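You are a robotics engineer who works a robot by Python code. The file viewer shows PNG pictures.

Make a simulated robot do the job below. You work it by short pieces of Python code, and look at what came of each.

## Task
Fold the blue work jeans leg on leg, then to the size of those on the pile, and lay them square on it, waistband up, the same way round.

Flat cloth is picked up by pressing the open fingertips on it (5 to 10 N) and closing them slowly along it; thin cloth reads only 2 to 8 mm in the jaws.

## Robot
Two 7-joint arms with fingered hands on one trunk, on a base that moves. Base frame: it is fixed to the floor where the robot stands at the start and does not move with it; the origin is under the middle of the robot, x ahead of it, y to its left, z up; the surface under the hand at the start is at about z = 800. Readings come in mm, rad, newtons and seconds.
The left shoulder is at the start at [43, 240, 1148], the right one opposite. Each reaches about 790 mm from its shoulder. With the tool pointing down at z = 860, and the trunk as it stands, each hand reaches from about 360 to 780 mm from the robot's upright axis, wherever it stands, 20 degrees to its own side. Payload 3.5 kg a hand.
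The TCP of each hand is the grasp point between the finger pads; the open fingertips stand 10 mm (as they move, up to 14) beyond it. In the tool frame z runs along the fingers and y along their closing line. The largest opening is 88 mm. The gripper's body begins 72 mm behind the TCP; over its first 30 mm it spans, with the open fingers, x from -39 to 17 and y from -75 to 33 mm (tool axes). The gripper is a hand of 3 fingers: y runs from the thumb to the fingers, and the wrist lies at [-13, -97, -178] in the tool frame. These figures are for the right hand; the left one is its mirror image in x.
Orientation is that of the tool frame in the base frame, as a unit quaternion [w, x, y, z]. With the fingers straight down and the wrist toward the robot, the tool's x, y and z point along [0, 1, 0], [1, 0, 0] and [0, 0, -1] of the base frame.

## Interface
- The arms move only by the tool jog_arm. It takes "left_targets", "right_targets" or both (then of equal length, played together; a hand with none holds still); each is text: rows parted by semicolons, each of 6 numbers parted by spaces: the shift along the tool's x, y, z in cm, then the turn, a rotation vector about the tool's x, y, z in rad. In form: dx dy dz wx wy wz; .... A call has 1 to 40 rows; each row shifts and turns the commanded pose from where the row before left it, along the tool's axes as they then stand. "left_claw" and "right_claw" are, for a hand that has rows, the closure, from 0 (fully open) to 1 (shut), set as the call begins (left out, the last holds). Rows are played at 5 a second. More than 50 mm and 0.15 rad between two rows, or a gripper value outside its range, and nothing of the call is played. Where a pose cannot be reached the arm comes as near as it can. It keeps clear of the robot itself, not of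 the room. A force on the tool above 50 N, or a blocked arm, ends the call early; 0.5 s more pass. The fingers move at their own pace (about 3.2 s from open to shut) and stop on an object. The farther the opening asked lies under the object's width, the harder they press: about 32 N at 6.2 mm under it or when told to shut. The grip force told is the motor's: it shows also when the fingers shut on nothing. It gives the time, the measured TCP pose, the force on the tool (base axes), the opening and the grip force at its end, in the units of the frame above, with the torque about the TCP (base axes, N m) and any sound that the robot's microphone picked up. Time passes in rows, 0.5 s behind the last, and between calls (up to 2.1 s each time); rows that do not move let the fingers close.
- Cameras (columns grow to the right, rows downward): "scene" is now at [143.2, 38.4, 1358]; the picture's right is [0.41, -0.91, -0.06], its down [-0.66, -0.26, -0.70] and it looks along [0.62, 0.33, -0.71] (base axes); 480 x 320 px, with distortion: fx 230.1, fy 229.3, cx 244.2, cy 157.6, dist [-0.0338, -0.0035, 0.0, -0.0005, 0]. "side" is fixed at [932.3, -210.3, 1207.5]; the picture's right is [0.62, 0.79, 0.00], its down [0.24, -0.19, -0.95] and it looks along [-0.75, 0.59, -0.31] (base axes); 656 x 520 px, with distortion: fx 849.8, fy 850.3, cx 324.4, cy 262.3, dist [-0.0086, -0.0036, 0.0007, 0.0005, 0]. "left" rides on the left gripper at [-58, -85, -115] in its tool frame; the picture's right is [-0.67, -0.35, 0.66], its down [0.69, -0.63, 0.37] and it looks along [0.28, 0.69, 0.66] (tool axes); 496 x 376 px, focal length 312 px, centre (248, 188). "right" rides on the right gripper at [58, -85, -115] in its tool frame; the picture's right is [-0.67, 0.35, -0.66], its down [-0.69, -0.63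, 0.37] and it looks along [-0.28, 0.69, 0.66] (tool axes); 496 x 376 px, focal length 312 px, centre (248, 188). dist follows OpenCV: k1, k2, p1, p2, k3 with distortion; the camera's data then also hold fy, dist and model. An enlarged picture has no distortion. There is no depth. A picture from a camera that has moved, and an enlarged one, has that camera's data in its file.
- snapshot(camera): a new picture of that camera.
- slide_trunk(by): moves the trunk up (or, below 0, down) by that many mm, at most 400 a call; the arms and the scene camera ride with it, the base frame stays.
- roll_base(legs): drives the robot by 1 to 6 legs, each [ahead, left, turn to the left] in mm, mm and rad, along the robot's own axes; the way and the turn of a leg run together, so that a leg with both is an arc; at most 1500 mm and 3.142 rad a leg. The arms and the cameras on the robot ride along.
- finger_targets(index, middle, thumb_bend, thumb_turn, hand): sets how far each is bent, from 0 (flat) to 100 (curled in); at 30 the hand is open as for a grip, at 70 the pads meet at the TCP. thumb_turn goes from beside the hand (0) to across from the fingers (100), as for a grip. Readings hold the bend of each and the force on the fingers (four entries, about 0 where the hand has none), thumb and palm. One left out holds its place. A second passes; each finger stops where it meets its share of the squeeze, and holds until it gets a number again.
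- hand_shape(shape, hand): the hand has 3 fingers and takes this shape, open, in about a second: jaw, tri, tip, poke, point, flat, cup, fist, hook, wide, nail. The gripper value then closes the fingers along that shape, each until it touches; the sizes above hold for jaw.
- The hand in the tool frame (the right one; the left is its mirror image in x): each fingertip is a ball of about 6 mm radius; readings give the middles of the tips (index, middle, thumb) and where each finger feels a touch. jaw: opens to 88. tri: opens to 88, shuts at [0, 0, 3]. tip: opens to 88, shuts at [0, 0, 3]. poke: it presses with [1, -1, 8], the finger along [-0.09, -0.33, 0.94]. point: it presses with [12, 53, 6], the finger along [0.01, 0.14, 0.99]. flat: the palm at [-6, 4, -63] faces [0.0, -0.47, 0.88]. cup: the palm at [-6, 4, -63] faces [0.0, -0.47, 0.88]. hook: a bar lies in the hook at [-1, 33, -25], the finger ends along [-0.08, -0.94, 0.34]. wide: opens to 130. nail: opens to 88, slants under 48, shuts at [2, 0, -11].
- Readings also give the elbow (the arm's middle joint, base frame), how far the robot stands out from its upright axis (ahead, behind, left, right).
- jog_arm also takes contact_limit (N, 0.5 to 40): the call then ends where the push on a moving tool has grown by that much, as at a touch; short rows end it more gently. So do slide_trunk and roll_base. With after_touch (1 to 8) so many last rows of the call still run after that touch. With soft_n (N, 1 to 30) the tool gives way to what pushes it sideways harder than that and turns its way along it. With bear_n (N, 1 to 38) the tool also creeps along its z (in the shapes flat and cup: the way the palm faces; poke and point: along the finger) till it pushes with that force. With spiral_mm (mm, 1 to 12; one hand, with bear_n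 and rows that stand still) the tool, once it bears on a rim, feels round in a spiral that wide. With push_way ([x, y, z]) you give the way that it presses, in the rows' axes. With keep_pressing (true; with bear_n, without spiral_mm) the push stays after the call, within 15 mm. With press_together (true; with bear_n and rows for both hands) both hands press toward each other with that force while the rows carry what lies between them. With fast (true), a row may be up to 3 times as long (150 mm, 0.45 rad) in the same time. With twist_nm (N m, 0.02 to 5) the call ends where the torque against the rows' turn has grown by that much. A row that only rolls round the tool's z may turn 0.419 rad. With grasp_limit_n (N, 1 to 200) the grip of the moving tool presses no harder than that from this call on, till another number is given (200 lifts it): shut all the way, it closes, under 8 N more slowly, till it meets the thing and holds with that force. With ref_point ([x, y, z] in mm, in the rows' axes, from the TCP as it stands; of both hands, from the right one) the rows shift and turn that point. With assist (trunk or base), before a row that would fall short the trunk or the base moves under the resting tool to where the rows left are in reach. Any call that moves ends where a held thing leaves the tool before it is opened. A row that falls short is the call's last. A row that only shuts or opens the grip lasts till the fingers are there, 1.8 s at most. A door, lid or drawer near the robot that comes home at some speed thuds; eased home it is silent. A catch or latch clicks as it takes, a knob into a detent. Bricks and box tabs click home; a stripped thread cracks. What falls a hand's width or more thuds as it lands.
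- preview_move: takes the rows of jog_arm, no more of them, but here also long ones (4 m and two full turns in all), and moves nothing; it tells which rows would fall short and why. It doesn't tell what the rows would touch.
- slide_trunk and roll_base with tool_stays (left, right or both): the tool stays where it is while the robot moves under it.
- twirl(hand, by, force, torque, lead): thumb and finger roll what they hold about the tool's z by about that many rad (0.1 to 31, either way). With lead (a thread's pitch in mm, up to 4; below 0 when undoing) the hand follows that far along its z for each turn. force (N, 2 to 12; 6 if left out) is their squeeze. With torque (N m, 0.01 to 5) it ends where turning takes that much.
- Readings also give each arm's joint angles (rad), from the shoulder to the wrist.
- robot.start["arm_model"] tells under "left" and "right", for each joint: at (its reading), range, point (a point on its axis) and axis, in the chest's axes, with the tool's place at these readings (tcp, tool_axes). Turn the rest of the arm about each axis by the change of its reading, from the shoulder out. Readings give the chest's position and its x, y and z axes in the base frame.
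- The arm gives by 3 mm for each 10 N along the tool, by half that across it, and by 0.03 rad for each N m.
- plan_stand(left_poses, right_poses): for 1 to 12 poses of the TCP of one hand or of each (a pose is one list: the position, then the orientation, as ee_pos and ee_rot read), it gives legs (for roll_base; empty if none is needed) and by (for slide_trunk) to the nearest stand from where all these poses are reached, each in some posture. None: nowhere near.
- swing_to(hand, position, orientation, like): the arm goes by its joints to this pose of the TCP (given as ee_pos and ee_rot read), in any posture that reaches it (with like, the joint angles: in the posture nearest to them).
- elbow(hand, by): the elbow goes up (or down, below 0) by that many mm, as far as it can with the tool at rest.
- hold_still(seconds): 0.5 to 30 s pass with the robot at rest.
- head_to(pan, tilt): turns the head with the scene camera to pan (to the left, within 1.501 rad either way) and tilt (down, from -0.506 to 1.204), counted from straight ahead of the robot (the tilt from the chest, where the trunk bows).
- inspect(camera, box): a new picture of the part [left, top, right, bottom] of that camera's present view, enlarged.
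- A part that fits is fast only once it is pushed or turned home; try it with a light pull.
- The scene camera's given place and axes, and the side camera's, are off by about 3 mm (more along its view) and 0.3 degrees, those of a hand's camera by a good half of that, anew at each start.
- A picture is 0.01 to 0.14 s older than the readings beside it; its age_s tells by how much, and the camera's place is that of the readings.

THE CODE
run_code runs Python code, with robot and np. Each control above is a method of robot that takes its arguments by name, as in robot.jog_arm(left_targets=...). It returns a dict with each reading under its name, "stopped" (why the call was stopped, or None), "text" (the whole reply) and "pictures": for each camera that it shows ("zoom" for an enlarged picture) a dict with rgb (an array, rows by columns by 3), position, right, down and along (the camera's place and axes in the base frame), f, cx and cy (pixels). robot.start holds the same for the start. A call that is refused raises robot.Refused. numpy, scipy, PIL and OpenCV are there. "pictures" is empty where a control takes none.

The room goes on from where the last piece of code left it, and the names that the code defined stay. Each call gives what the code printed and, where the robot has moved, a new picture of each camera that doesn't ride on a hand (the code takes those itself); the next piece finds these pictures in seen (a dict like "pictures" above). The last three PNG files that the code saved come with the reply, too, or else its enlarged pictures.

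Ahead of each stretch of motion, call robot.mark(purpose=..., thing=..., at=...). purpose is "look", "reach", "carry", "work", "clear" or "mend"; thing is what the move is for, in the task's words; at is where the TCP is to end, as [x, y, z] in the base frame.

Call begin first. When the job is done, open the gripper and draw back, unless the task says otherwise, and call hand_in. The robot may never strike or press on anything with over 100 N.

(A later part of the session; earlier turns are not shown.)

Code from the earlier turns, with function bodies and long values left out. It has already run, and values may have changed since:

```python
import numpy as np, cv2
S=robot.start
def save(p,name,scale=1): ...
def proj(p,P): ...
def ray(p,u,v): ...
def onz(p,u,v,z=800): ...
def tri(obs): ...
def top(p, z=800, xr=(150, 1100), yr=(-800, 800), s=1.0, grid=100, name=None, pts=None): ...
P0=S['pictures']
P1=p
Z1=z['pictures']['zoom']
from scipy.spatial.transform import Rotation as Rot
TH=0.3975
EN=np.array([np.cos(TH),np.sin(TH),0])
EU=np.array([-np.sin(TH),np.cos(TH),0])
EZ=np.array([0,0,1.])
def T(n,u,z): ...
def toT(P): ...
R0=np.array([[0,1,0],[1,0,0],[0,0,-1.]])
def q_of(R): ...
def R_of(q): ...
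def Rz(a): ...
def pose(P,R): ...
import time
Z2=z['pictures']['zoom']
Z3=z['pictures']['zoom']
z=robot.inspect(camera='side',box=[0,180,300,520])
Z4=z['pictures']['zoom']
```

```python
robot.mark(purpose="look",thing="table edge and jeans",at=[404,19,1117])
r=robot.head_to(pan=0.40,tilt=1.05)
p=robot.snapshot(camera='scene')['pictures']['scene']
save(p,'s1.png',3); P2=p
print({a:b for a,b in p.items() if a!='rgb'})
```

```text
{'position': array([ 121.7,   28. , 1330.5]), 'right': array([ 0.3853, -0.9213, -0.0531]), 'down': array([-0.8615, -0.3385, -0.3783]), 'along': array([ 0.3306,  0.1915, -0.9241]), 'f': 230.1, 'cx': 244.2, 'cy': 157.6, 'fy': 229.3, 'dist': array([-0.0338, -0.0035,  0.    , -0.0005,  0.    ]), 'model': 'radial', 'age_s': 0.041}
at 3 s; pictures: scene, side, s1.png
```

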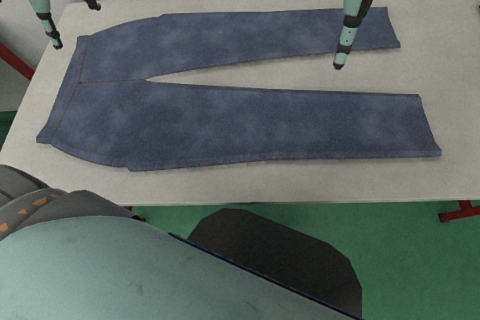

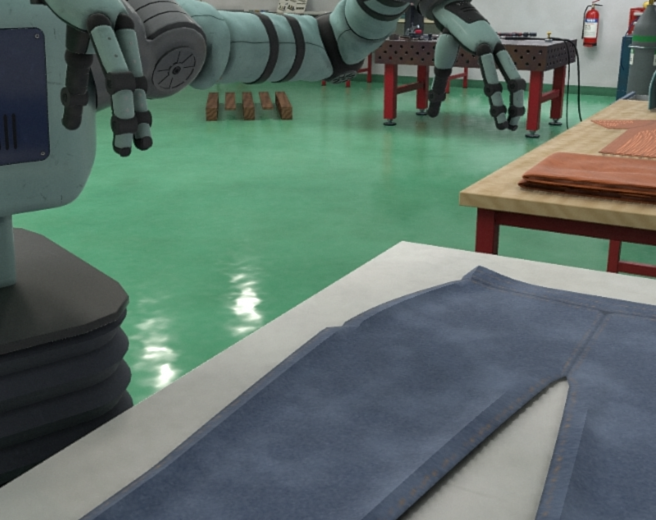

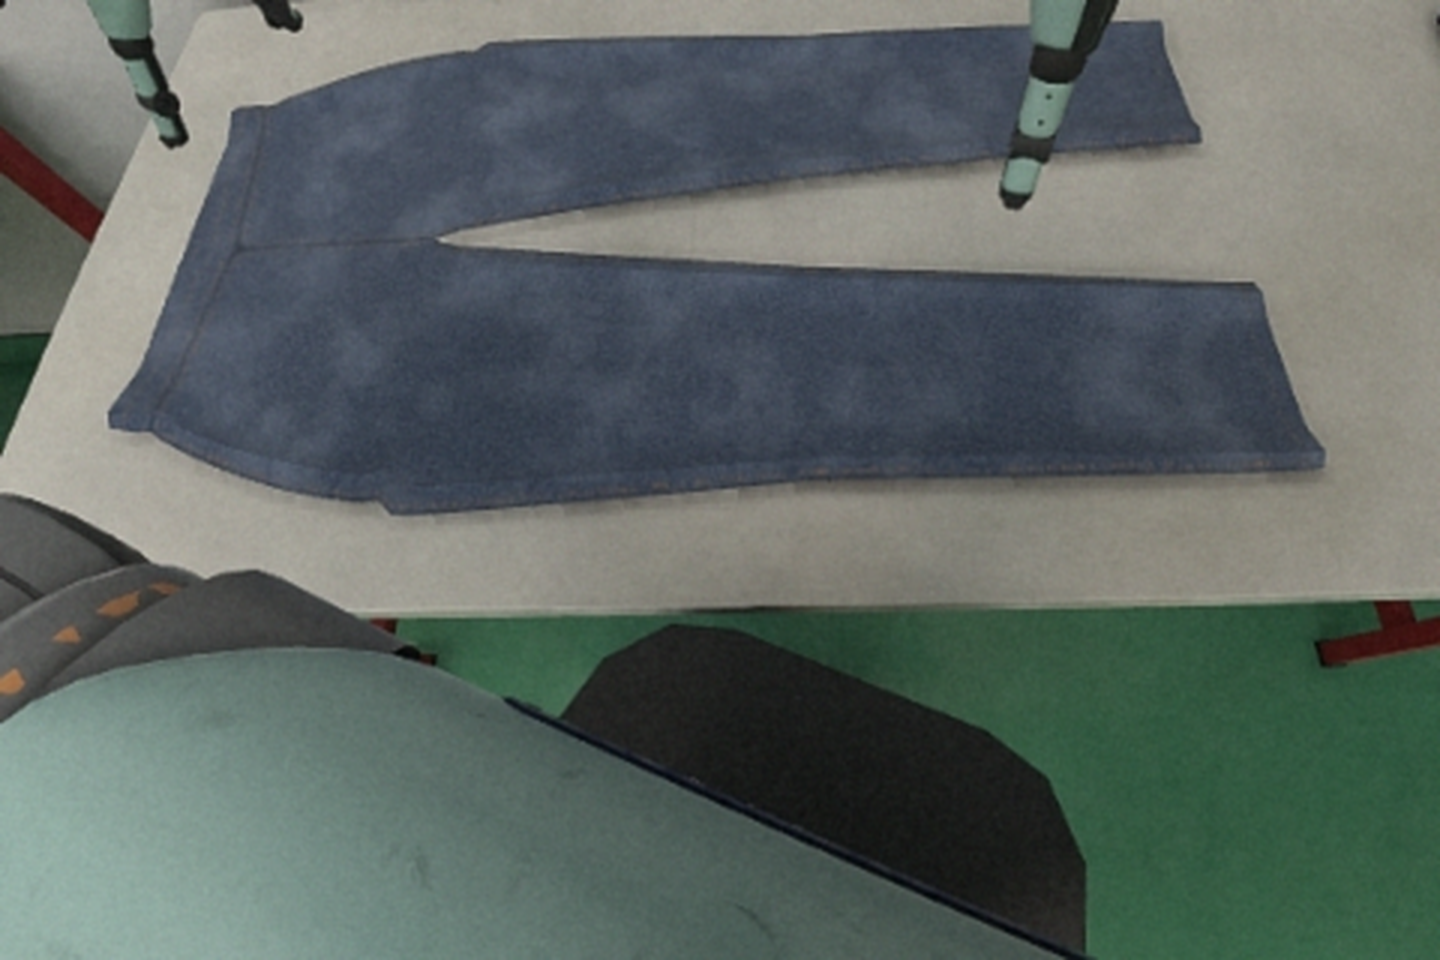

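```python
def topT(p,z=805,nr=(150,1050),ur=(-700,750),s=1.0,grid=100,name=None,pts=None,gain=1.0):
    q=dict(p); M=np.array([EN,EU,EZ])
    for k in('position','right','down','along'): q[k]=M@p[k]
    if gain!=1: q['rgb']=np.clip(np.asarray(p['rgb'],float)*gain,0,255)
    return top(q,z=z,xr=nr,yr=ur,s=s,grid=grid,name=name,pts=pts)
topT(P2,z=808,name='t0.png',gain=1.3)
def sp(u,v): return (u+0.5)/3-0.5,(v+0.5)/3-0.5
# pedestal
for zz in (860,880,900):
    print(zz,[np.round(onz(P2,*sp(u,v),zz)[:2]) for u,v in [(603,660),(672,625),(738,631),(988,731),(1047,778),(1086,862)]])
    print('  side',[np.round(onz(P0['side'],u,v,zz)[:2]) for u,v in [(46,234),(117,279),(127,292),(112,312),(80,324),(0,338)]])
print('edge',[np.round(toT(onz(P2,*sp(u,v)))) for u,v in [(450,615),(900,609),(1430,599)]])
print('legs',[np.round(toT(onz(P2,*sp(u,v),0))) for u,v in [(1318,660),(435,662)]])
z=robot.inspect(camera='scene',box=[340,0,420,56]); Z5=z['pictures']['zoom']; save(Z5,'z2.png',2)
z=robot.inspect(camera='scene',box=[55,5,175,85]); Z6=z['pictures']['zoom']; save(Z6,'z3.png',2)
```

```text
860 [array([133., 155.]), array([172., 122.]), array([185.,  78.]), array([186., -93.]), array([ 173., -134.]), array([ 136., -167.])]
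  side [array([-262.,  206.]), array([-11., 201.]), array([ 40., 190.]), array([ 90., 148.]), array([101., 106.]), array([87., 25.])]
880 [array([132., 150.]), array([170., 118.]), array([182.,  76.]), array([183., -88.]), array([ 171., -127.]), array([ 135., -159.])]
  side [array([-193.,  182.]), array([ 43., 178.]), array([ 91., 167.]), array([138., 128.]), array([149.,  88.]), array([135.,  12.])]
900 [array([132., 144.]), array([167., 114.]), array([180.,  74.]), array([181., -83.]), array([ 168., -120.]), array([ 134., -151.])]
  side [array([-125.,  158.]), array([ 98., 154.]), array([143., 144.]), array([187., 107.]), array([197.,  70.]), array([184.,  -2.])]
edge [array([225., 231., 800.]), array([ 226., -120.,  800.]), array([ 224., -527.,  800.])]
legs [array([  270., -1034.,     0.]), array([287., 627.,   0.])]
at 3 s; pictures: t0.png, z2.png, z3.png
```

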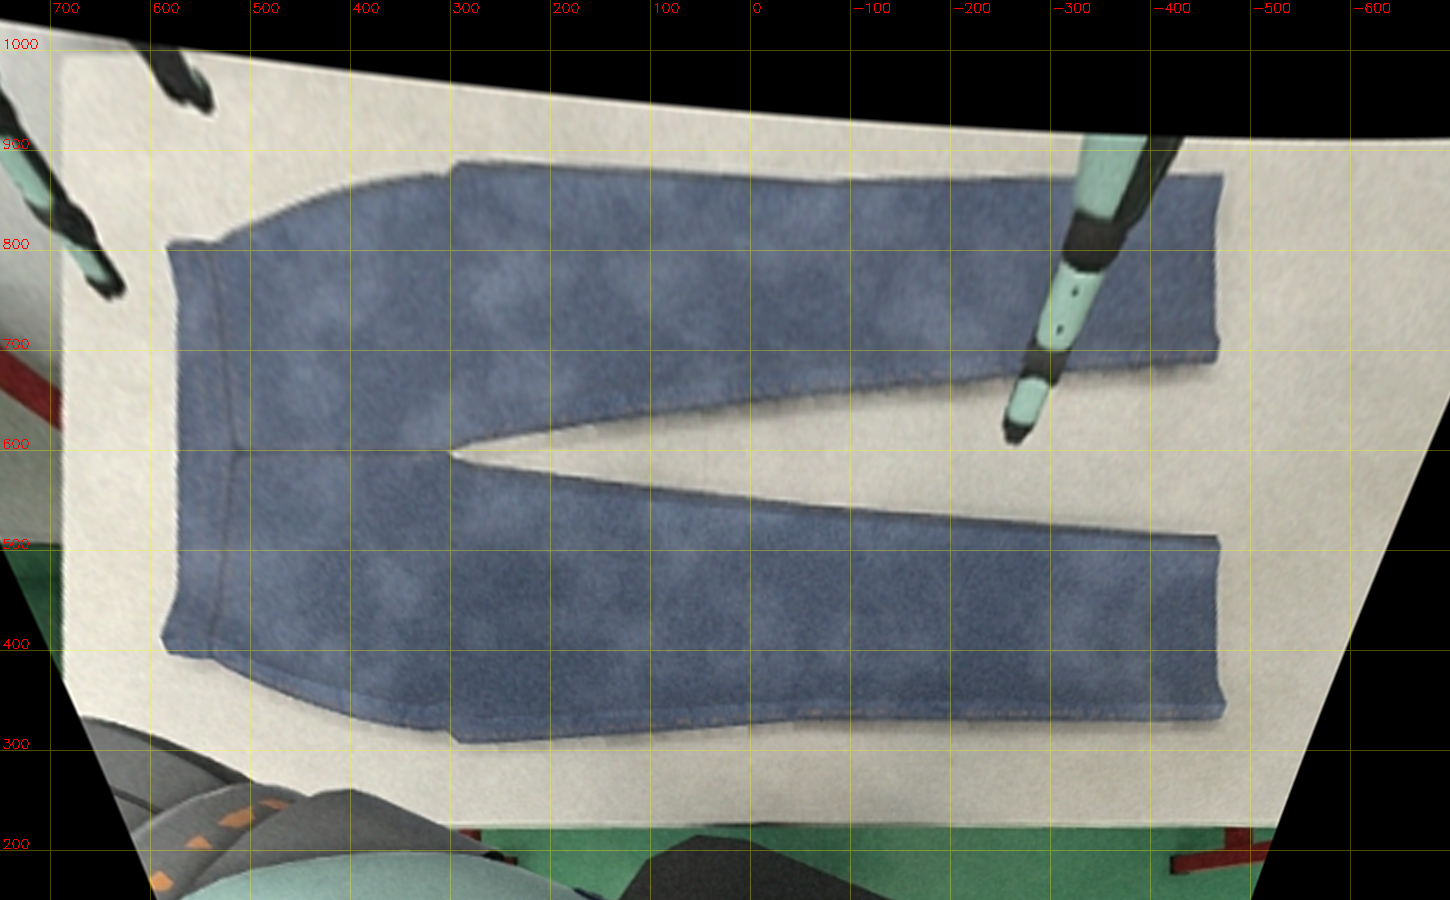

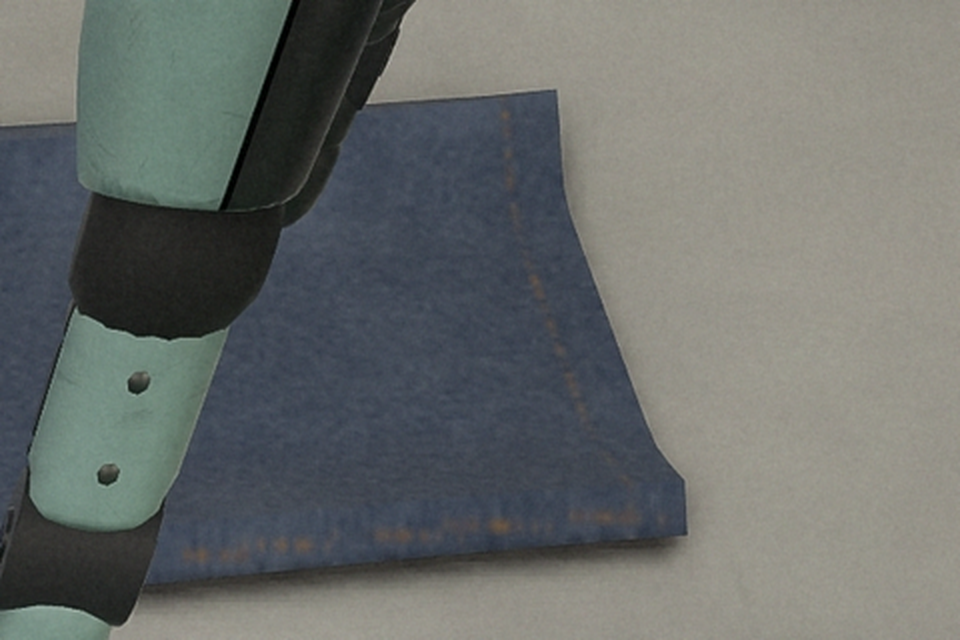

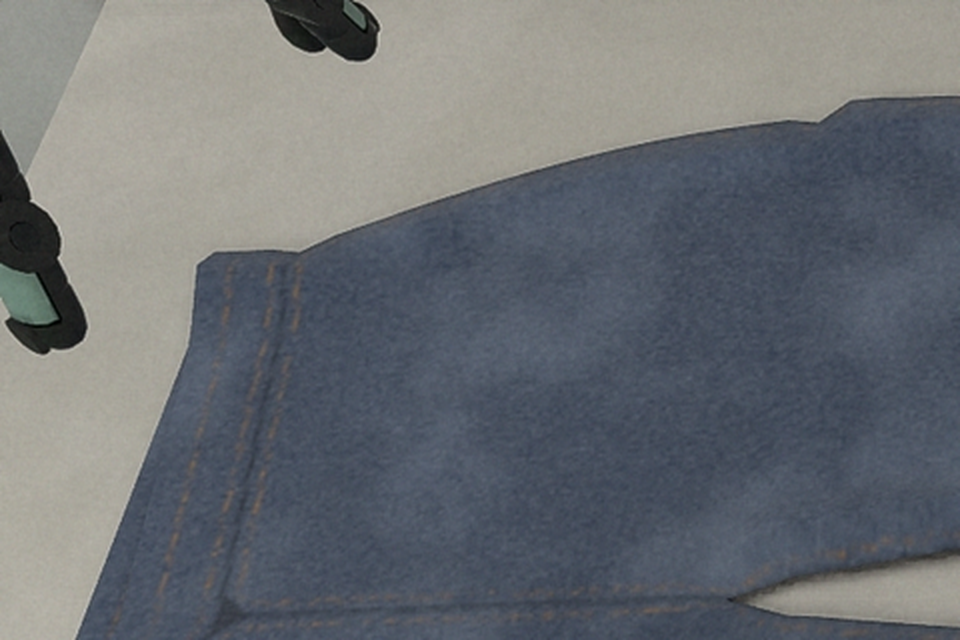

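```python
from scipy.optimize import least_squares
AM=S['arm_model']
def fk(h,q):
    m=AM[h]; R=np.eye(3); t=np.zeros(3); pts=[]
    for i in range(7):
        a=np.array(m['axis'][i]); a=a/np.linalg.norm(a); p=np.array(m['point'][i])
        pts.append(R@p+t)
        Ri=Rot.from_rotvec(a*(q[i]-m['at'][i])).as_matrix()
        t=R@(p-Ri@p)+t; R=R@Ri
    return R@np.array(m['tcp'])+t, R@np.array(m['tool_axes']).T, pts
CH0=np.array(S['chest position'])-np.array([-1.6,-1.5,0]); CA0=np.array(S['chest axes']).T
MT=np.array([EN,EU,EZ])   # base -> table
def chestT(n,u,hd,dz):
    Rb=Rz(hd); return np.array([n,u,dz])+Rb@CH0, Rb@CA0
def ik(h,st,P,R,q0):
    c,A=chestT(*st); p=A.T@(np.array(P,float)-c); Rr=A.T@R
    rg=np.array(AM[h]['range']); q0=np.clip(q0,rg[:,0]+.06,rg[:,1]-.06)
    def f(q):
        a,b,_=fk(h,q); return np.r_[a-p,200*Rot.from_matrix(b@Rr.T).as_rotvec(),0.3*(q-q0)]
    s=least_squares(f,q0,bounds=(rg[:,0]+.05,rg[:,1]-.05))
    return s.x,np.linalg.norm(s.fun[:6]),c+A@fk(h,s.x)[2][3]
def Ry(a): return Rot.from_rotvec([0,a,0]).as_matrix()
def Rx(a): return Rot.from_rotvec([a,0,0]).as_matrix()
qL0=np.array(S['left_joint angles']); qR0=np.array(S['right_joint angles'])
for dz in(-60,-100,-150):
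  for hd in(20,30,40,50):
    best=None
    for u in(-150,-225,-300):
        q,e,el=ik('right',(0,u,np.radians(hd),dz),[850,-435,808],Rz(-0.1)@R0,qR0)
        if best is None or (round(e),q[3]*-1)<(round(best[1]),-best[2][3]): best=(u,e,q,el)
    print(dz,hd,best[0],round(best[1],1),np.round(best[2],2),np.round(best[3]))
```

```text
-60 20 -225 19.1 [ 1.4   0.77 -1.65  0.3  -1.58  0.73 -2.95] [ 447. -441. 1045.]
-60 30 -300 0.0 [ 1.31  0.97 -1.39  0.52 -1.95  0.87 -2.76] [ 479. -497. 1052.]
-60 40 -300 0.0 [ 1.22  1.35 -1.55  0.88 -1.88  0.76 -2.5 ] [ 497. -521. 1087.]
-60 50 -300 0.0 [ 1.16  1.62 -1.76  1.04 -1.7   0.58 -2.38] [ 508. -505. 1121.]
-100 20 -225 15.1 [ 1.48  0.83 -1.7   0.36 -1.58  0.8  -2.95] [ 450. -448. 1031.]
-100 30 -300 0.0 [ 1.38  1.05 -1.44  0.63 -1.96  0.94 -2.74] [ 480. -512. 1039.]
-100 40 -300 0.0 [ 1.31  1.41 -1.59  0.94 -1.88  0.83 -2.53] [ 494. -529. 1071.]
-100 50 -300 0.0 [ 1.31  1.69 -1.82  1.09 -1.71  0.66 -2.45] [ 501. -513. 1104.]
-150 20 -300 11.8 [ 1.6   0.7  -1.76  0.27 -1.59  0.95 -2.95] [ 452. -474. 1002.]
-150 30 -300 0.0 [ 1.47  1.12 -1.47  0.69 -1.97  1.03 -2.77] [ 479. -520. 1018.]
-150 40 -300 0.0 [ 1.43  1.47 -1.62  0.98 -1.88  0.93 -2.61] [ 489. -536. 1046.]
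-150 50 -300 0.0 [ 1.47  1.76 -1.87  1.12 -1.74  0.8  -2.55] [ 492. -523. 1074.]
at 3 s; pictures: none, as the robot has not moved
```

```python
def Rt(yaw=0,pitch=0,roll=0):
    # table-frame tool orientation: yaw about z, pitch>0 tilts fingers forward (away from the wrist)
    return Rz(np.radians(yaw))@Ry(-np.radians(pitch))@Rx(np.radians(roll))@R0
for dz in(0,-50,-100):
  for hd,u in((30,-290),(35,-290),(40,-290)):
    q,e,el=ik('right',(-5,u,np.radians(hd),dz),[855,-437,808],Rt(-8),qR0)
    print('A',dz,hd,u,round(e,1),np.round(q,2),np.round(el))
  for hd,u in((-15,200),(-22,170),(-22,220),(-28,170),(-28,220)):
    st=(-5,u,np.radians(hd),dz)
    q,e,el=ik('left',st,[790,530,808],Rt(12),qL0)
    q2,e2,el2=ik('right',st,[540,-437,1000],Rt(-20,50),qR0)
    print('B',dz,hd,u,round(e,1),np.round(q,2),np.round(el),'|',round(e2,1),np.round(q2,2),np.round(el2))
```

```text
A 0 30 -290 13.1 [ 1.24  0.78 -1.53  0.2  -1.64  0.69 -2.85] [ 466. -447. 1068.]
A 0 35 -290 1.9 [ 1.18  0.88 -1.42  0.2  -1.66  0.72 -2.92] [ 480. -439. 1068.]
A 0 40 -290 0.0 [ 1.05  1.15 -1.36  0.55 -1.84  0.71 -2.65] [ 492. -479. 1088.]
B 0 -15 200 8.6 [ 1.24  0.76 -1.39  0.2   1.86 -0.69  0.38] [ 412.  467. 1068.] | 0.0 [ 0.6   0.94 -0.13  1.33 -2.81  0.33 -2.7 ] [  76. -300. 1002.]
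B 0 -22 170 0.0 [ 0.97  0.85 -0.01  0.33  0.86 -0.91  0.29] [ 420.  457. 1051.] | 1.6 [ 0.75  0.71 -0.13  1.31 -2.81  0.42 -2.95] [  81. -299.  978.]
B 0 -22 220 0.0 [ 0.88  0.79 -0.02  0.6   0.77 -1.05  0.55] [ 408.  505. 1021.] | 0.0 [ 0.88  0.93 -0.48  1.1  -2.81  0.17 -2.49] [  79. -284. 1037.]
B 0 -28 170 0.0 [ 0.69  0.95  0.11  0.62  0.92 -1.03  0.43] [ 411.  477. 1022.] | 0.0 [ 0.89  0.62 -0.26  1.17 -2.81  0.36 -2.93] [  81. -291.  992.]
B 0 -28 220 0.0 [ 0.66  0.9   0.08  0.79  0.84 -1.12  0.63] [ 406.  519. 1005.] | 0.0 [ 1.07  0.81 -0.66  0.93 -2.81  0.09 -2.41] [  83. -273. 1052.]
A -50 30 -290 3.1 [ 1.32  0.82 -1.47  0.2  -1.72  0.83 -2.95] [ 472. -446. 1044.]
A -50 35 -290 0.0 [ 1.22  1.1  -1.4   0.56 -1.91  0.83 -2.7 ] [ 485. -489. 1062.]
A -50 40 -290 0.0 [ 1.16  1.29 -1.48  0.74 -1.86  0.77 -2.57] [ 493. -501. 1080.]
B -50 -15 200 0.0 [ 1.17  0.72 -0.11  0.34  0.77 -1.02  0.42] [ 411.  479. 1026.] | 0.0 [ 0.67  1.07 -0.21  1.38 -2.81  0.41 -2.59] [  74. -318.  989.]
B -50 -22 170 0.0 [ 0.89  0.9   0.03  0.62  0.89 -1.15  0.47] [408. 481. 994.] | 1.5 [ 0.81  0.77 -0.14  1.36 -2.81  0.54 -2.95] [  85. -312.  950.]
B -50 -22 220 0.0 [ 0.86  0.84  0.01  0.77  0.83 -1.24  0.65] [405. 520. 977.] | 0.0 [ 0.98  1.04 -0.6   1.17 -2.81  0.24 -2.37] [  74. -300. 1024.]
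B -50 -28 170 0.0 [ 0.66  1.01  0.13  0.78  0.98 -1.2   0.54] [407. 493. 981.] | 0.0 [ 0.95  0.68 -0.27  1.24 -2.81  0.48 -2.93] [  83. -304.  964.]
B -50 -28 220 0.0 [ 0.66  0.96  0.1   0.92  0.92 -1.29  0.71] [406. 532. 967.] | 0.0 [ 1.17  0.91 -0.79  1.01 -2.81  0.17 -2.3 ] [  77. -287. 1038.]
A -100 30 -290 0.0 [ 1.37  0.97 -1.38  0.44 -1.95  0.96 -2.85] [ 477. -480. 1029.]
A -100 35 -290 0.0 [ 1.32  1.2  -1.47  0.7  -1.92  0.91 -2.68] [ 485. -506. 1046.]
A -100 40 -290 0.0 [ 1.28  1.38 -1.54  0.84 -1.86  0.85 -2.59] [ 491. -512. 1063.]
B -100 -15 200 100.6 [-1.1   2.52  0.56  1.27  1.6  -0.32  1.26] [ 338.  564. 1162.] | 0.0 [ 0.79  1.25 -0.4   1.41 -2.81  0.43 -2.38] [  69. -336.  994.]
B -100 -22 170 0.0 [ 0.9   0.95  0.05  0.73  0.94 -1.31  0.55] [408. 491. 957.] | 0.1 [ 0.88  0.83 -0.15  1.4  -2.81  0.66 -2.95] [  92. -323.  926.]
B -100 -22 220 0.0 [ 0.89  0.89  0.02  0.86  0.9  -1.4   0.71] [409. 528. 942.] | 0.0 [ 1.15  1.17 -0.83  1.2  -2.81  0.27 -2.18] [  71. -311. 1025.]
B -100 -28 170 0.0 [ 0.68  1.07  0.15  0.87  1.05 -1.35  0.61] [408. 503. 948.] | 0.0 [ 1.07  0.82 -0.44  1.27 -2.81  0.53 -2.74] [  79. -328.  959.]
B -100 -28 220 0.0 [ 0.68  1.01  0.11  0.99  1.   -1.43  0.77] [410. 540. 935.] | 0.0 [ 1.33  1.02 -1.02  1.05 -2.81  0.2  -2.1 ] [  74. -297. 1035.]
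at 3 s; pictures: none, as the robot has not moved
```

```python
CUR=dict(S)
def upd(r):
    for k,v in r.items():
        if k not in('pictures','text'): CUR[k]=v
    return r
def tcp(h): return MT@np.array(CUR[h+'_ee_pos']), MT@R_of(CUR[h+'_ee_rot'])
def stand():
    x,y,a=CUR['robot x, y, heading']; p=toT([x,y,0]); return p[0],p[1],a-TH
def ypr(R):
    e=Rot.from_matrix(R@R0.T).as_euler('ZYX',degrees=True); return np.round([e[0],-e[1],e[2]],1)
def show(r=None):
    if r is not None:
        upd(r); print('stopped:',r.get('stopped'),' t',r.get('time'))
        extra=[l for l in r['text'].split('\n') if not l.startswith(('left_','right_','time','trunk','robot x','stands','chest','head'))]
        if extra: print('  ',extra)
    s=stand(); print('stand',round(s[0]),round(s[1]),round(np.degrees(s[2]),1),'chest z',CUR['chest position'][2])
    for h in('left','right'):
        p,R=tcp(h); print(h,np.round(p,1),'ypr',ypr(R),'F',np.round(MT@np.array(CUR[h+'_contact_force']),1),'w',CUR[h+'_grip_width'],'gf',CUR[h+'_grip_force'],'ff',CUR[h+'_finger forces'],'elb',np.round(toT(CUR[h+'_elbow'])),'q',np.round(CUR[h+'_joint angles'],2))
def leg_to(n,u,hd,frm=None):
    n0,u0,h0=frm or stand(); th=hd-h0
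    D=Rz(-h0)[:2,:2]@np.array([n-n0,u-u0])
    V=np.eye(2) if abs(th)<1e-6 else np.array([[np.sin(th),-(1-np.cos(th))],[1-np.cos(th),np.sin(th)]])/th
    a=np.linalg.solve(V,D); return [float(a[0]),float(a[1]),float(th)]
def mark(purpose,thing,pT): robot.mark(purpose=purpose,thing=thing,at=[float(round(x,1)) for x in T(*pT)])
upd(r)
mark('reach','far leg hem of the blue work jeans',(852,-437,810))
show(robot.slide_trunk(by=-70))
lg=leg_to(-7,-285,np.radians(37)); print(lg)
show(robot.roll_base(legs=[lg]))
print(CUR['chest axes'],CUR['chest position'])
show(robot.head_to(pan=-0.5,tilt=0.68))
```

```text
stopped: None  t 4.7
stand -2 -1 -22.8 chest z 1074.0
left [ 485.2  278.9 1009.6] ypr [-22.8  -0.2  -0. ] F [-0.5 -0.1  0.6] w 87.6 gf 0.0 ff [0.0, 0.0, 0.1, 0.0, 0.1, 0.0] elb [ 194.  495. 1075.] q [-0.7   1.34  1.37  2.27  2.1  -1.61  0.85]
right [ 379.2 -139.1 1048.4] ypr [-22.8  -0.2   0.2] F [ 1.2 -0.8 -1.7] w 87.7 gf 0.1 ff [0.1, 0.0, 0.0, 0.0, 0.1, 0.1] elb [ 187. -376. 1300.] q [ 2.5   0.79 -1.55  2.12 -2.05  1.66 -1.78]
[-41.924577425203175, -294.6124109306174, 1.044271823237902]
stopped: None  t 7.9
stand -5 -280 38.1 chest z 1073.9
left [ -11.   278.7 1008.1] ypr [38.2 -0.3 -0.1] F [0.  0.1 1.1] w 87.6 gf 0.1 ff [0.0, 0.0, 0.1, 0.0, 0.1, 0.0] elb [-341.  127. 1075.] q [-0.7   1.34  1.36  2.26  2.1  -1.61  0.85]
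right [ 303.1  -16.9 1046.6] ypr [38.3 -0.4  0. ] F [ 0.8 -0.8 -0.8] w 87.7 gf 0.1 ff [0.0, 0.1, 0.1, 0.0, 0.0, 0.1] elb [ 417. -301. 1299.] q [ 2.5   0.79 -1.56  2.12 -2.05  1.66 -1.78]
[[0.4724, 0.8494, -0.2354], [-0.8742, 0.4855, -0.0025], [0.1121, 0.207, 0.9719]] [125.7, -222.8, 1073.9]
stopped: None  t 9.5
stand -5 -280 38.0 chest z 1074.0
left [ -10.6  277.4 1008.8] ypr [38.2 -0.2 -0.1] F [ 0.2 -0.4  1. ] w 87.6 gf 0.1 ff [0.0, 0.1, 0.0, 0.0, 0.1, 0.1] elb [-340.  128. 1076.] q [-0.7   1.34  1.36  2.27  2.1  -1.61  0.85]
right [ 303.5  -18.3 1047. ] ypr [38.3 -0.3  0.1] F [ 1.6 -0.1 -1.4] w 87.7 gf 0.1 ff [0.0, 0.0, 0.1, 0.0, 0.0, 0.1] elb [ 417. -302. 1300.] q [ 2.5   0.79 -1.56  2.12 -2.05  1.66 -1.78]
at 9 s; pictures: scene, side
```

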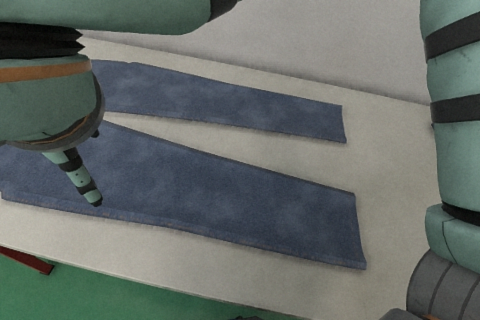

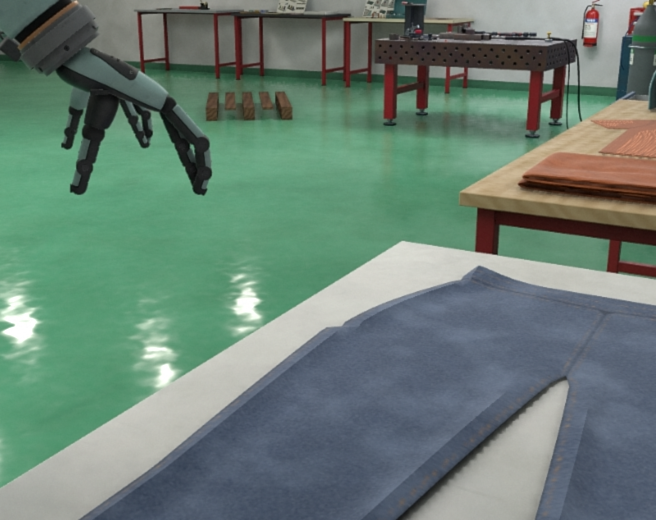

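```python
from scipy.interpolate import PchipInterpolator, CubicSpline
def chestT(n,u,hd,dz):
    Rb=Rz(hd); return np.array([n,u,0])+Rb@np.array([15.7-0.39*dz,3.3,1149.3+1.076*dz]), Rb@Ry(0.1408-0.00139*dz)
def mkpath(starts,ways,vmax=42,wmax=0.13,N=None,ease=0.25,kind='pchip'):
    """starts/ways: dict hand -> (p,R) / list of (n,u,z,yaw,pitch,roll). returns dict hand -> list of (p,R)"""
    W={}
    for h in ways:
        p,R=starts[h]; e=Rot.from_matrix(R@R0.T).as_euler('ZYX',degrees=True)
        W[h]=np.array([list(p)+[e[0],-e[1],e[2]]]+[list(w)+[0]*(6-len(w)) for w in ways[h]],float)
    seg=np.max([np.maximum(np.linalg.norm(np.diff(w[:,:3],axis=0),axis=1)/vmax,np.radians(np.linalg.norm(np.diff(w[:,3:],axis=0),axis=1))/wmax) for w in W.values()],axis=0)+1e-3
    s=np.r_[0,np.cumsum(seg)]
    def gen(N):
        t=(np.arange(N)+.5)/N; v=np.minimum(1,np.minimum(t,1-t)/ease*0.85+0.15) if ease else np.ones(N)
        ss=np.cumsum(v)/v.sum()*s[-1]; out={}
        for h,w in W.items():
            f=PchipInterpolator(s,w) if kind=='pchip' else CubicSpline(s,w,bc_type='natural')
            out[h]=[(x[:3],Rt(*x[3:])) for x in f(ss)]
        return out
    def ok(o):
        for h in o:
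            L=[starts[h]]+o[h]
            for (a,A),(b,B) in zip(L,L[1:]):
                if np.linalg.norm(b-a)>min(49,vmax*1.12) or Rot.from_matrix(A.T@B).magnitude()>min(.147,wmax*1.12): return False
        return True
    if N: return gen(N)
    N=max(2,int(s[-1]))
    while not ok(gen(N)): N+=1
    return gen(N)
def rows(start,path):
    L=[start]+list(path); out=[]
    for (a,A),(b,B) in zip(L,L[1:]):
        d=A.T@(b-a)/10; w=Rot.from_matrix(A.T@B).as_rotvec(); out.append(' '.join('%.4f'%x for x in d)+' '+' '.join('%.5f'%x for x in w))
    return '; '.join(out)
def go(left=None,right=None,preview=False,vmax=42,wmax=0.13,N=None,ease=0.25,kind='pchip',tail=0,**kw):
    ways={h:w for h,w in(('left',left),('right',right)) if w}
    st={h:tcp(h) for h in ways}
    o=mkpath(st,ways,vmax,wmax,N,ease,kind)
    a={h+'_targets':rows(st[h],o[h]+[o[h][-1]]*tail) for h in o}
    n=len(list(o.values())[0]); print('rows',n)
    if preview:
        r=robot.preview_move(**a); print(r['text']); return r
    r=robot.jog_arm(**a,**kw); show(r); return r
def snap(c,name=None,scale=2,gain=1.0):
    p=robot.snapshot(camera=c)['pictures'][c]
    if name:
        q=dict(p); q['rgb']=np.clip(np.asarray(p['rgb'],float)*gain,0,255); save(q,name,scale)
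    return p
def zoom(c,box,name=None,scale=2,gain=1.0):
    p=robot.inspect(camera=c,box=[int(b) for b in box])['pictures']['zoom']
    if name:
        q=dict(p); q['rgb']=np.clip(np.asarray(p['rgb'],float)*gain,0,255); save(q,name,scale)
    return p
topT(seen['scene'],z=808,name='t0.png',gain=1.3)
go(right=[(620,-300,975,14,0),(835,-432,885,-4,0),(853,-440,845,-5,0),(853,-440,805,-5,0)],preview=True)
```

```text
rows 24
every row is in reach
right fingertips at the last pose, as now bent (base frame): [[1002.0, -58.0, 803.0], [1007.0, -71.0, 802.0], [909.0, -93.0, 804.0]]
at 9 s; pictures: scene, side, t0.png
```

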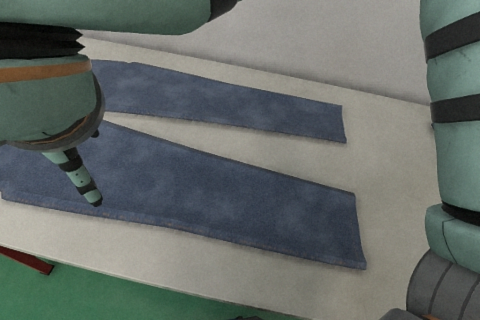

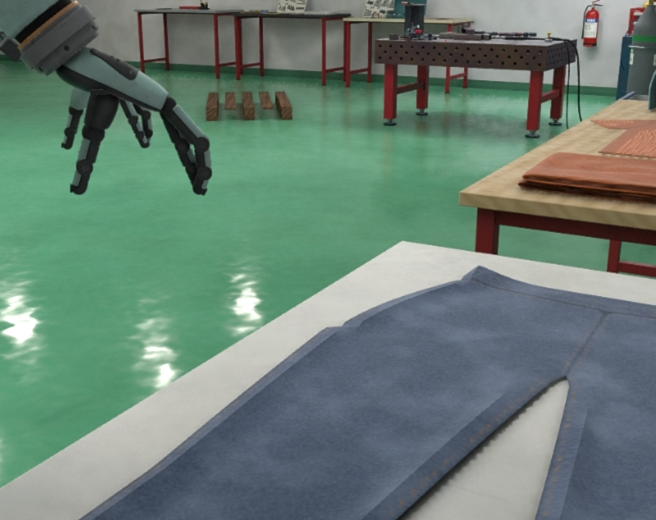

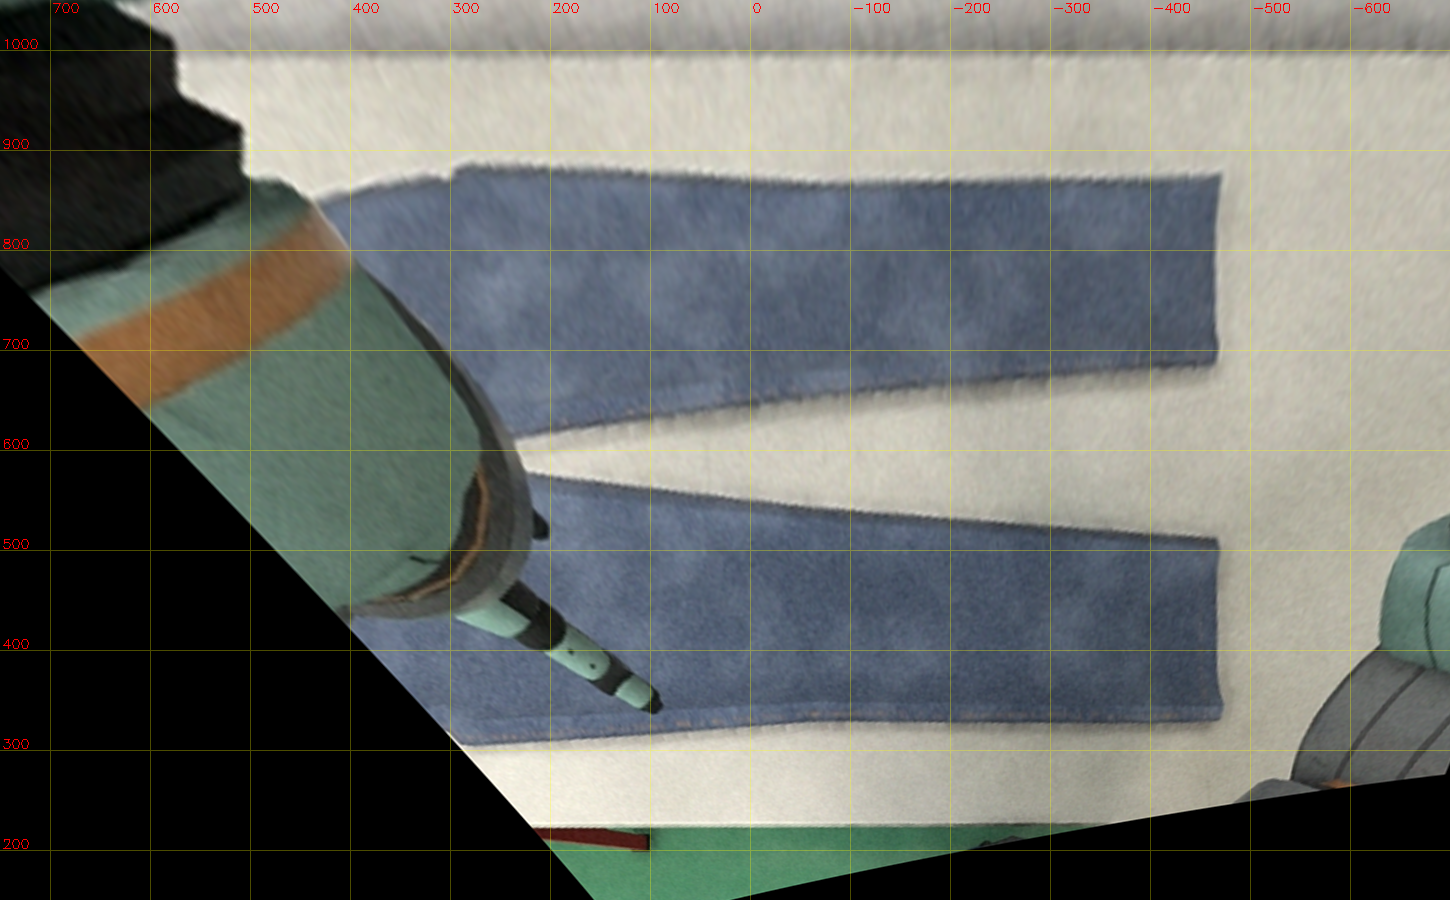

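```python
mark('reach','far leg hem of the blue work jeans',(851,-440,840))
go(right=[(620,-300,975,14,0),(832,-430,880,-4,0),(851,-440,840,-5,0)],right_claw=0.25)
print(CUR['right_fingertips'])
p=snap('right','r0.png',2,1.4); PR1=p
topT(p,z=808,nr=(700,1000),ur=(-600,-250),s=3,grid=50,name='t1.png',gain=1.4)
```

```text
rows 22
stopped: None  t 14.8
   ["right joints allow a turn about the tool's z of: [1.047, -0.175]"]
stand -5 -280 38.0 chest z 1073.9
left [  -9.8  276.4 1009.4] ypr [38.2 -0.2 -0.1] F [-0.4 -0.7  0.7] w 87.6 gf 0.2 ff [0.0, 0.1, 0.0, 0.0, 0.0, 0.0] elb [-341.  127. 1075.] q [-0.7   1.34  1.36  2.26  2.1  -1.61  0.85]
right [ 850.7 -441.5  839.5] ypr [-5.2  0.   0.2] F [0.8 0.8 0.8] w 67.2 gf 0.1 ff [0.0, 0.0, 0.0, 0.1, 0.0, 0.0] elb [ 497. -520. 1134.] q [ 1.7   1.52 -2.08  1.08 -1.65  0.66 -2.49]
[[5.3, 39.0, 3.2], [-7.8, 38.6, 3.5], [-0.5, -40.1, 2.8]]
at 15 s; pictures: scene, side, r0.png, t1.png
```

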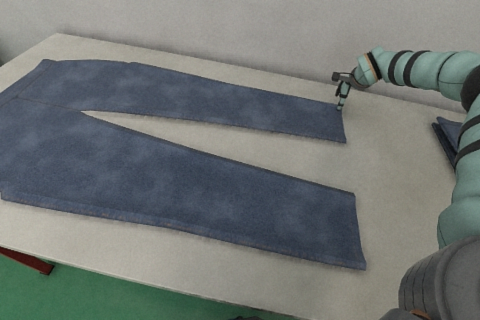

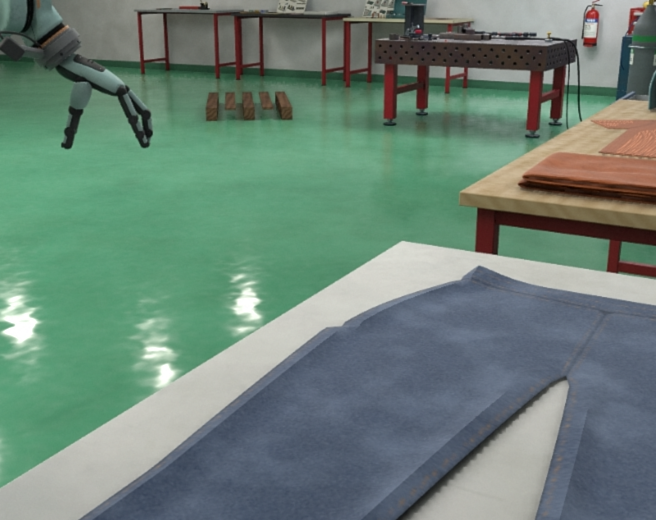

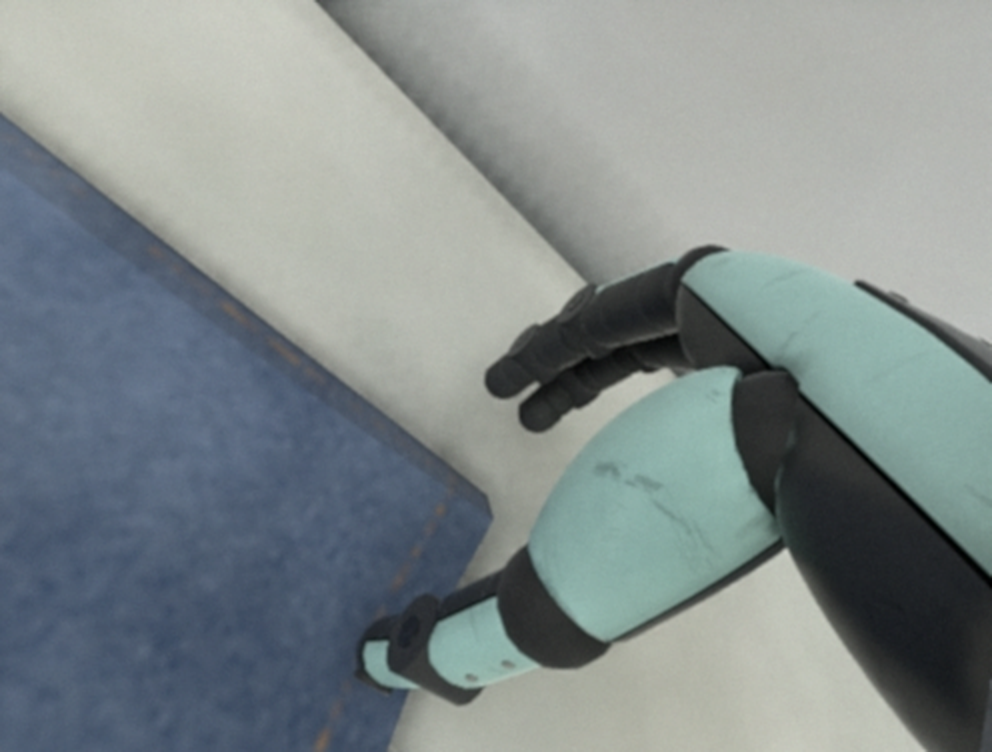

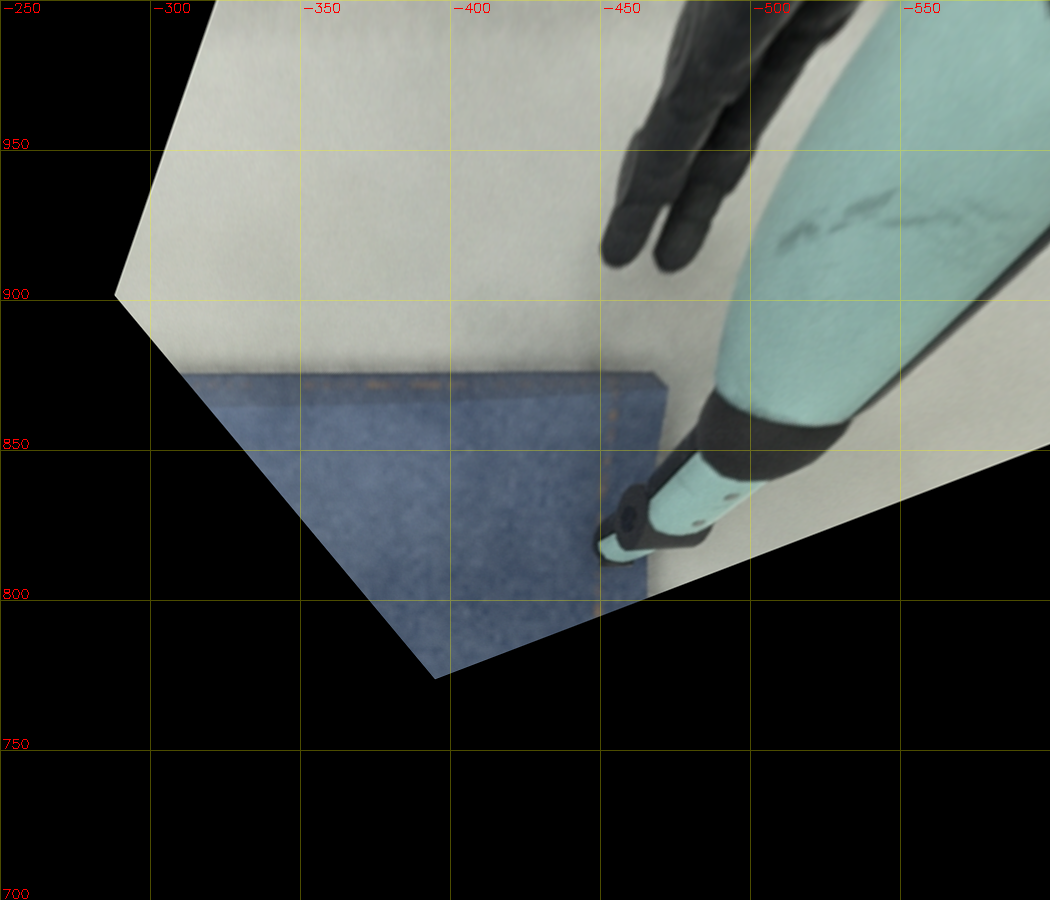

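```python
Z='0 0 0 0 0 0'
def still(n): return '; '.join([Z]*n)
mark('reach','far leg hem of the blue work jeans',(851,-440,810))
st=tcp('right'); o=mkpath({'right':st},{'right':[(851,-439,817,-5,0,0)]},N=3,ease=0)
show(robot.jog_arm(right_targets=rows(st,o['right'])+'; '+still(5),bear_n=7))
p=snap('right','r0.png',2,1.4)
```

```text
stopped: None  t 16.8
   ["right joints allow a turn about the tool's z of: [1.047, -0.175]"]
stand -5 -280 38.0 chest z 1074.0
left [ -10.3  276.7 1009.2] ypr [38.2 -0.2 -0.1] F [-0.5 -0.8  0.7] w 87.6 gf 0.0 ff [0.0, 0.0, 0.1, 0.0, 0.0, 0.0] elb [-341.  127. 1075.] q [-0.7   1.34  1.36  2.26  2.1  -1.61  0.85]
right [ 849.5 -438.8  811. ] ypr [-4.8 -0.2  0.1] F [0.5 1.1 3.7] w 66.6 gf 0.0 ff [0.1, 0.0, 0.0, 0.1, 0.0, 0.0] elb [ 502. -511. 1120.] q [ 1.62  1.48 -2.06  1.05 -1.63  0.59 -2.45]
at 17 s; pictures: scene, side, r0.png
```

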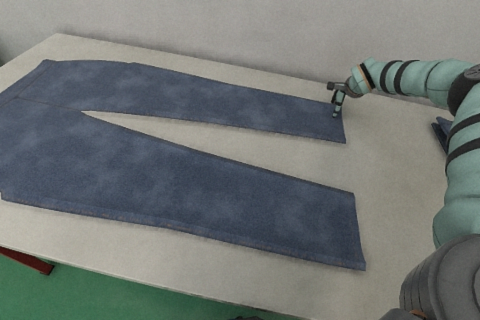

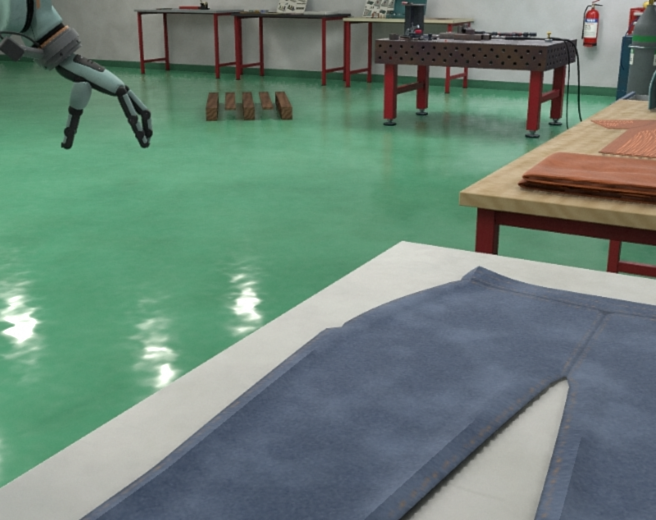

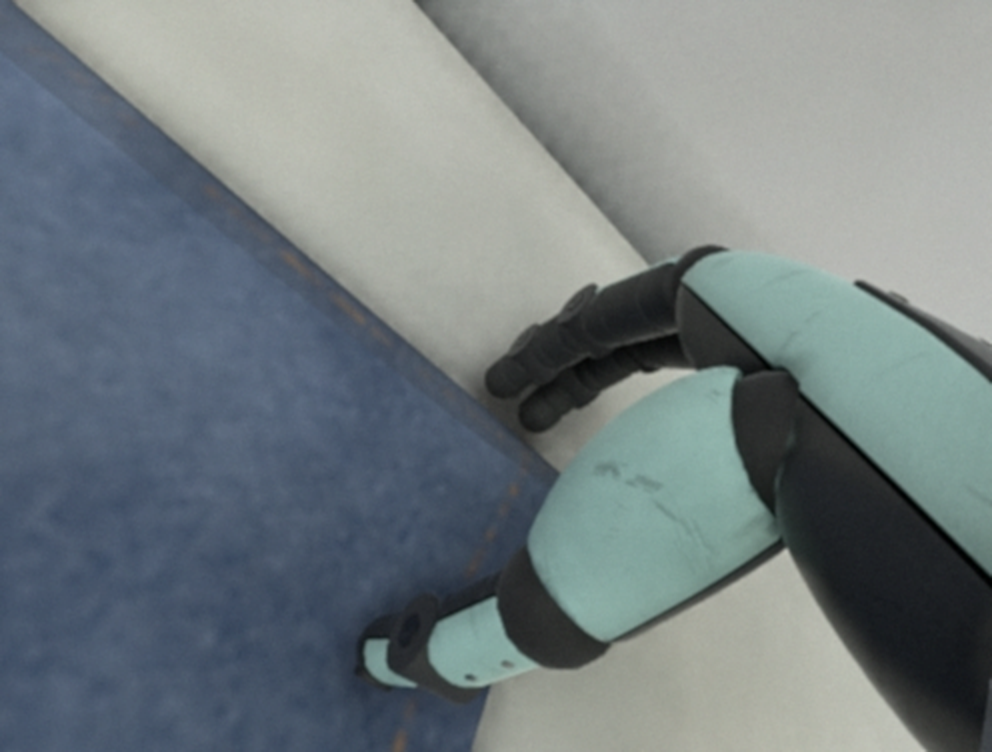

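```python
mark('work','far leg hem of the blue work jeans',(850,-439,809))
show(robot.jog_arm(right_targets=still(4),bear_n=8))
print(CUR['right_fingertips'])
show(robot.jog_arm(right_targets=still(14),bear_n=8,right_claw=1.0))
print(CUR['right_fingertips'],CUR['right_bend'])
p=snap('right','r0.png',2,1.4)
zoom('scene',[300,70,380,150],'z1.png',2,1.3)
```

```text
stopped: None  t 17.9
   ["right joints allow a turn about the tool's z of: [1.047, -0.175]"]
stand -5 -280 38.0 chest z 1074.0
left [ -10.8  276.9 1009. ] ypr [38.2 -0.2 -0.1] F [-0.5 -0.8  0.7] w 87.6 gf 0.0 ff [0.0, 0.0, 0.0, 0.1, 0.1, 0.1] elb [-341.  127. 1075.] q [-0.7   1.34  1.36  2.26  2.1  -1.61  0.85]
right [ 849.5 -438.7  810.4] ypr [-4.8 -0.4  0.1] F [1.4 1.3 7.7] w 66.5 gf 0.1 ff [0.0, 0.0, 0.0, 0.0, 0.0, 0.1] elb [ 504. -511. 1118.] q [ 1.62  1.47 -2.06  1.04 -1.61  0.59 -2.47]
[[5.3, 39.0, 3.2], [-7.8, 38.6, 3.5], [0.4, -39.9, 3.7]]
stopped: None  t 23.8
   ["right joints allow a turn about the tool's z of: [1.047, -0.175]"]
stand -5 -280 38.0 chest z 1074.0
left [ -11.2  277.4 1008.9] ypr [38.2 -0.2 -0.1] F [-0.5 -0.8  0.2] w 87.6 gf 0.1 ff [0.1, 0.1, 0.1, 0.1, 0.0, 0.0] elb [-340.  128. 1075.] q [-0.7   1.34  1.36  2.26  2.1  -1.61  0.85]
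right [ 848.8 -437.3  810.2] ypr [-5.  -0.1  0.2] F [-2.1  2.6  7.9] w 0.0 gf 31.9 ff [0.0, 0.0, 0.1, 0.0, 0.1, 0.0] elb [ 504. -511. 1118.] q [ 1.62  1.47 -2.06  1.04 -1.62  0.59 -2.46]
[[3.6, -5.9, 0.1], [-8.5, -6.7, 0.9], [0.4, -19.2, 2.3]] [73.0, 74.0, 58.0, 100.0]
at 24 s; pictures: scene, side, r0.png, z1.png
```

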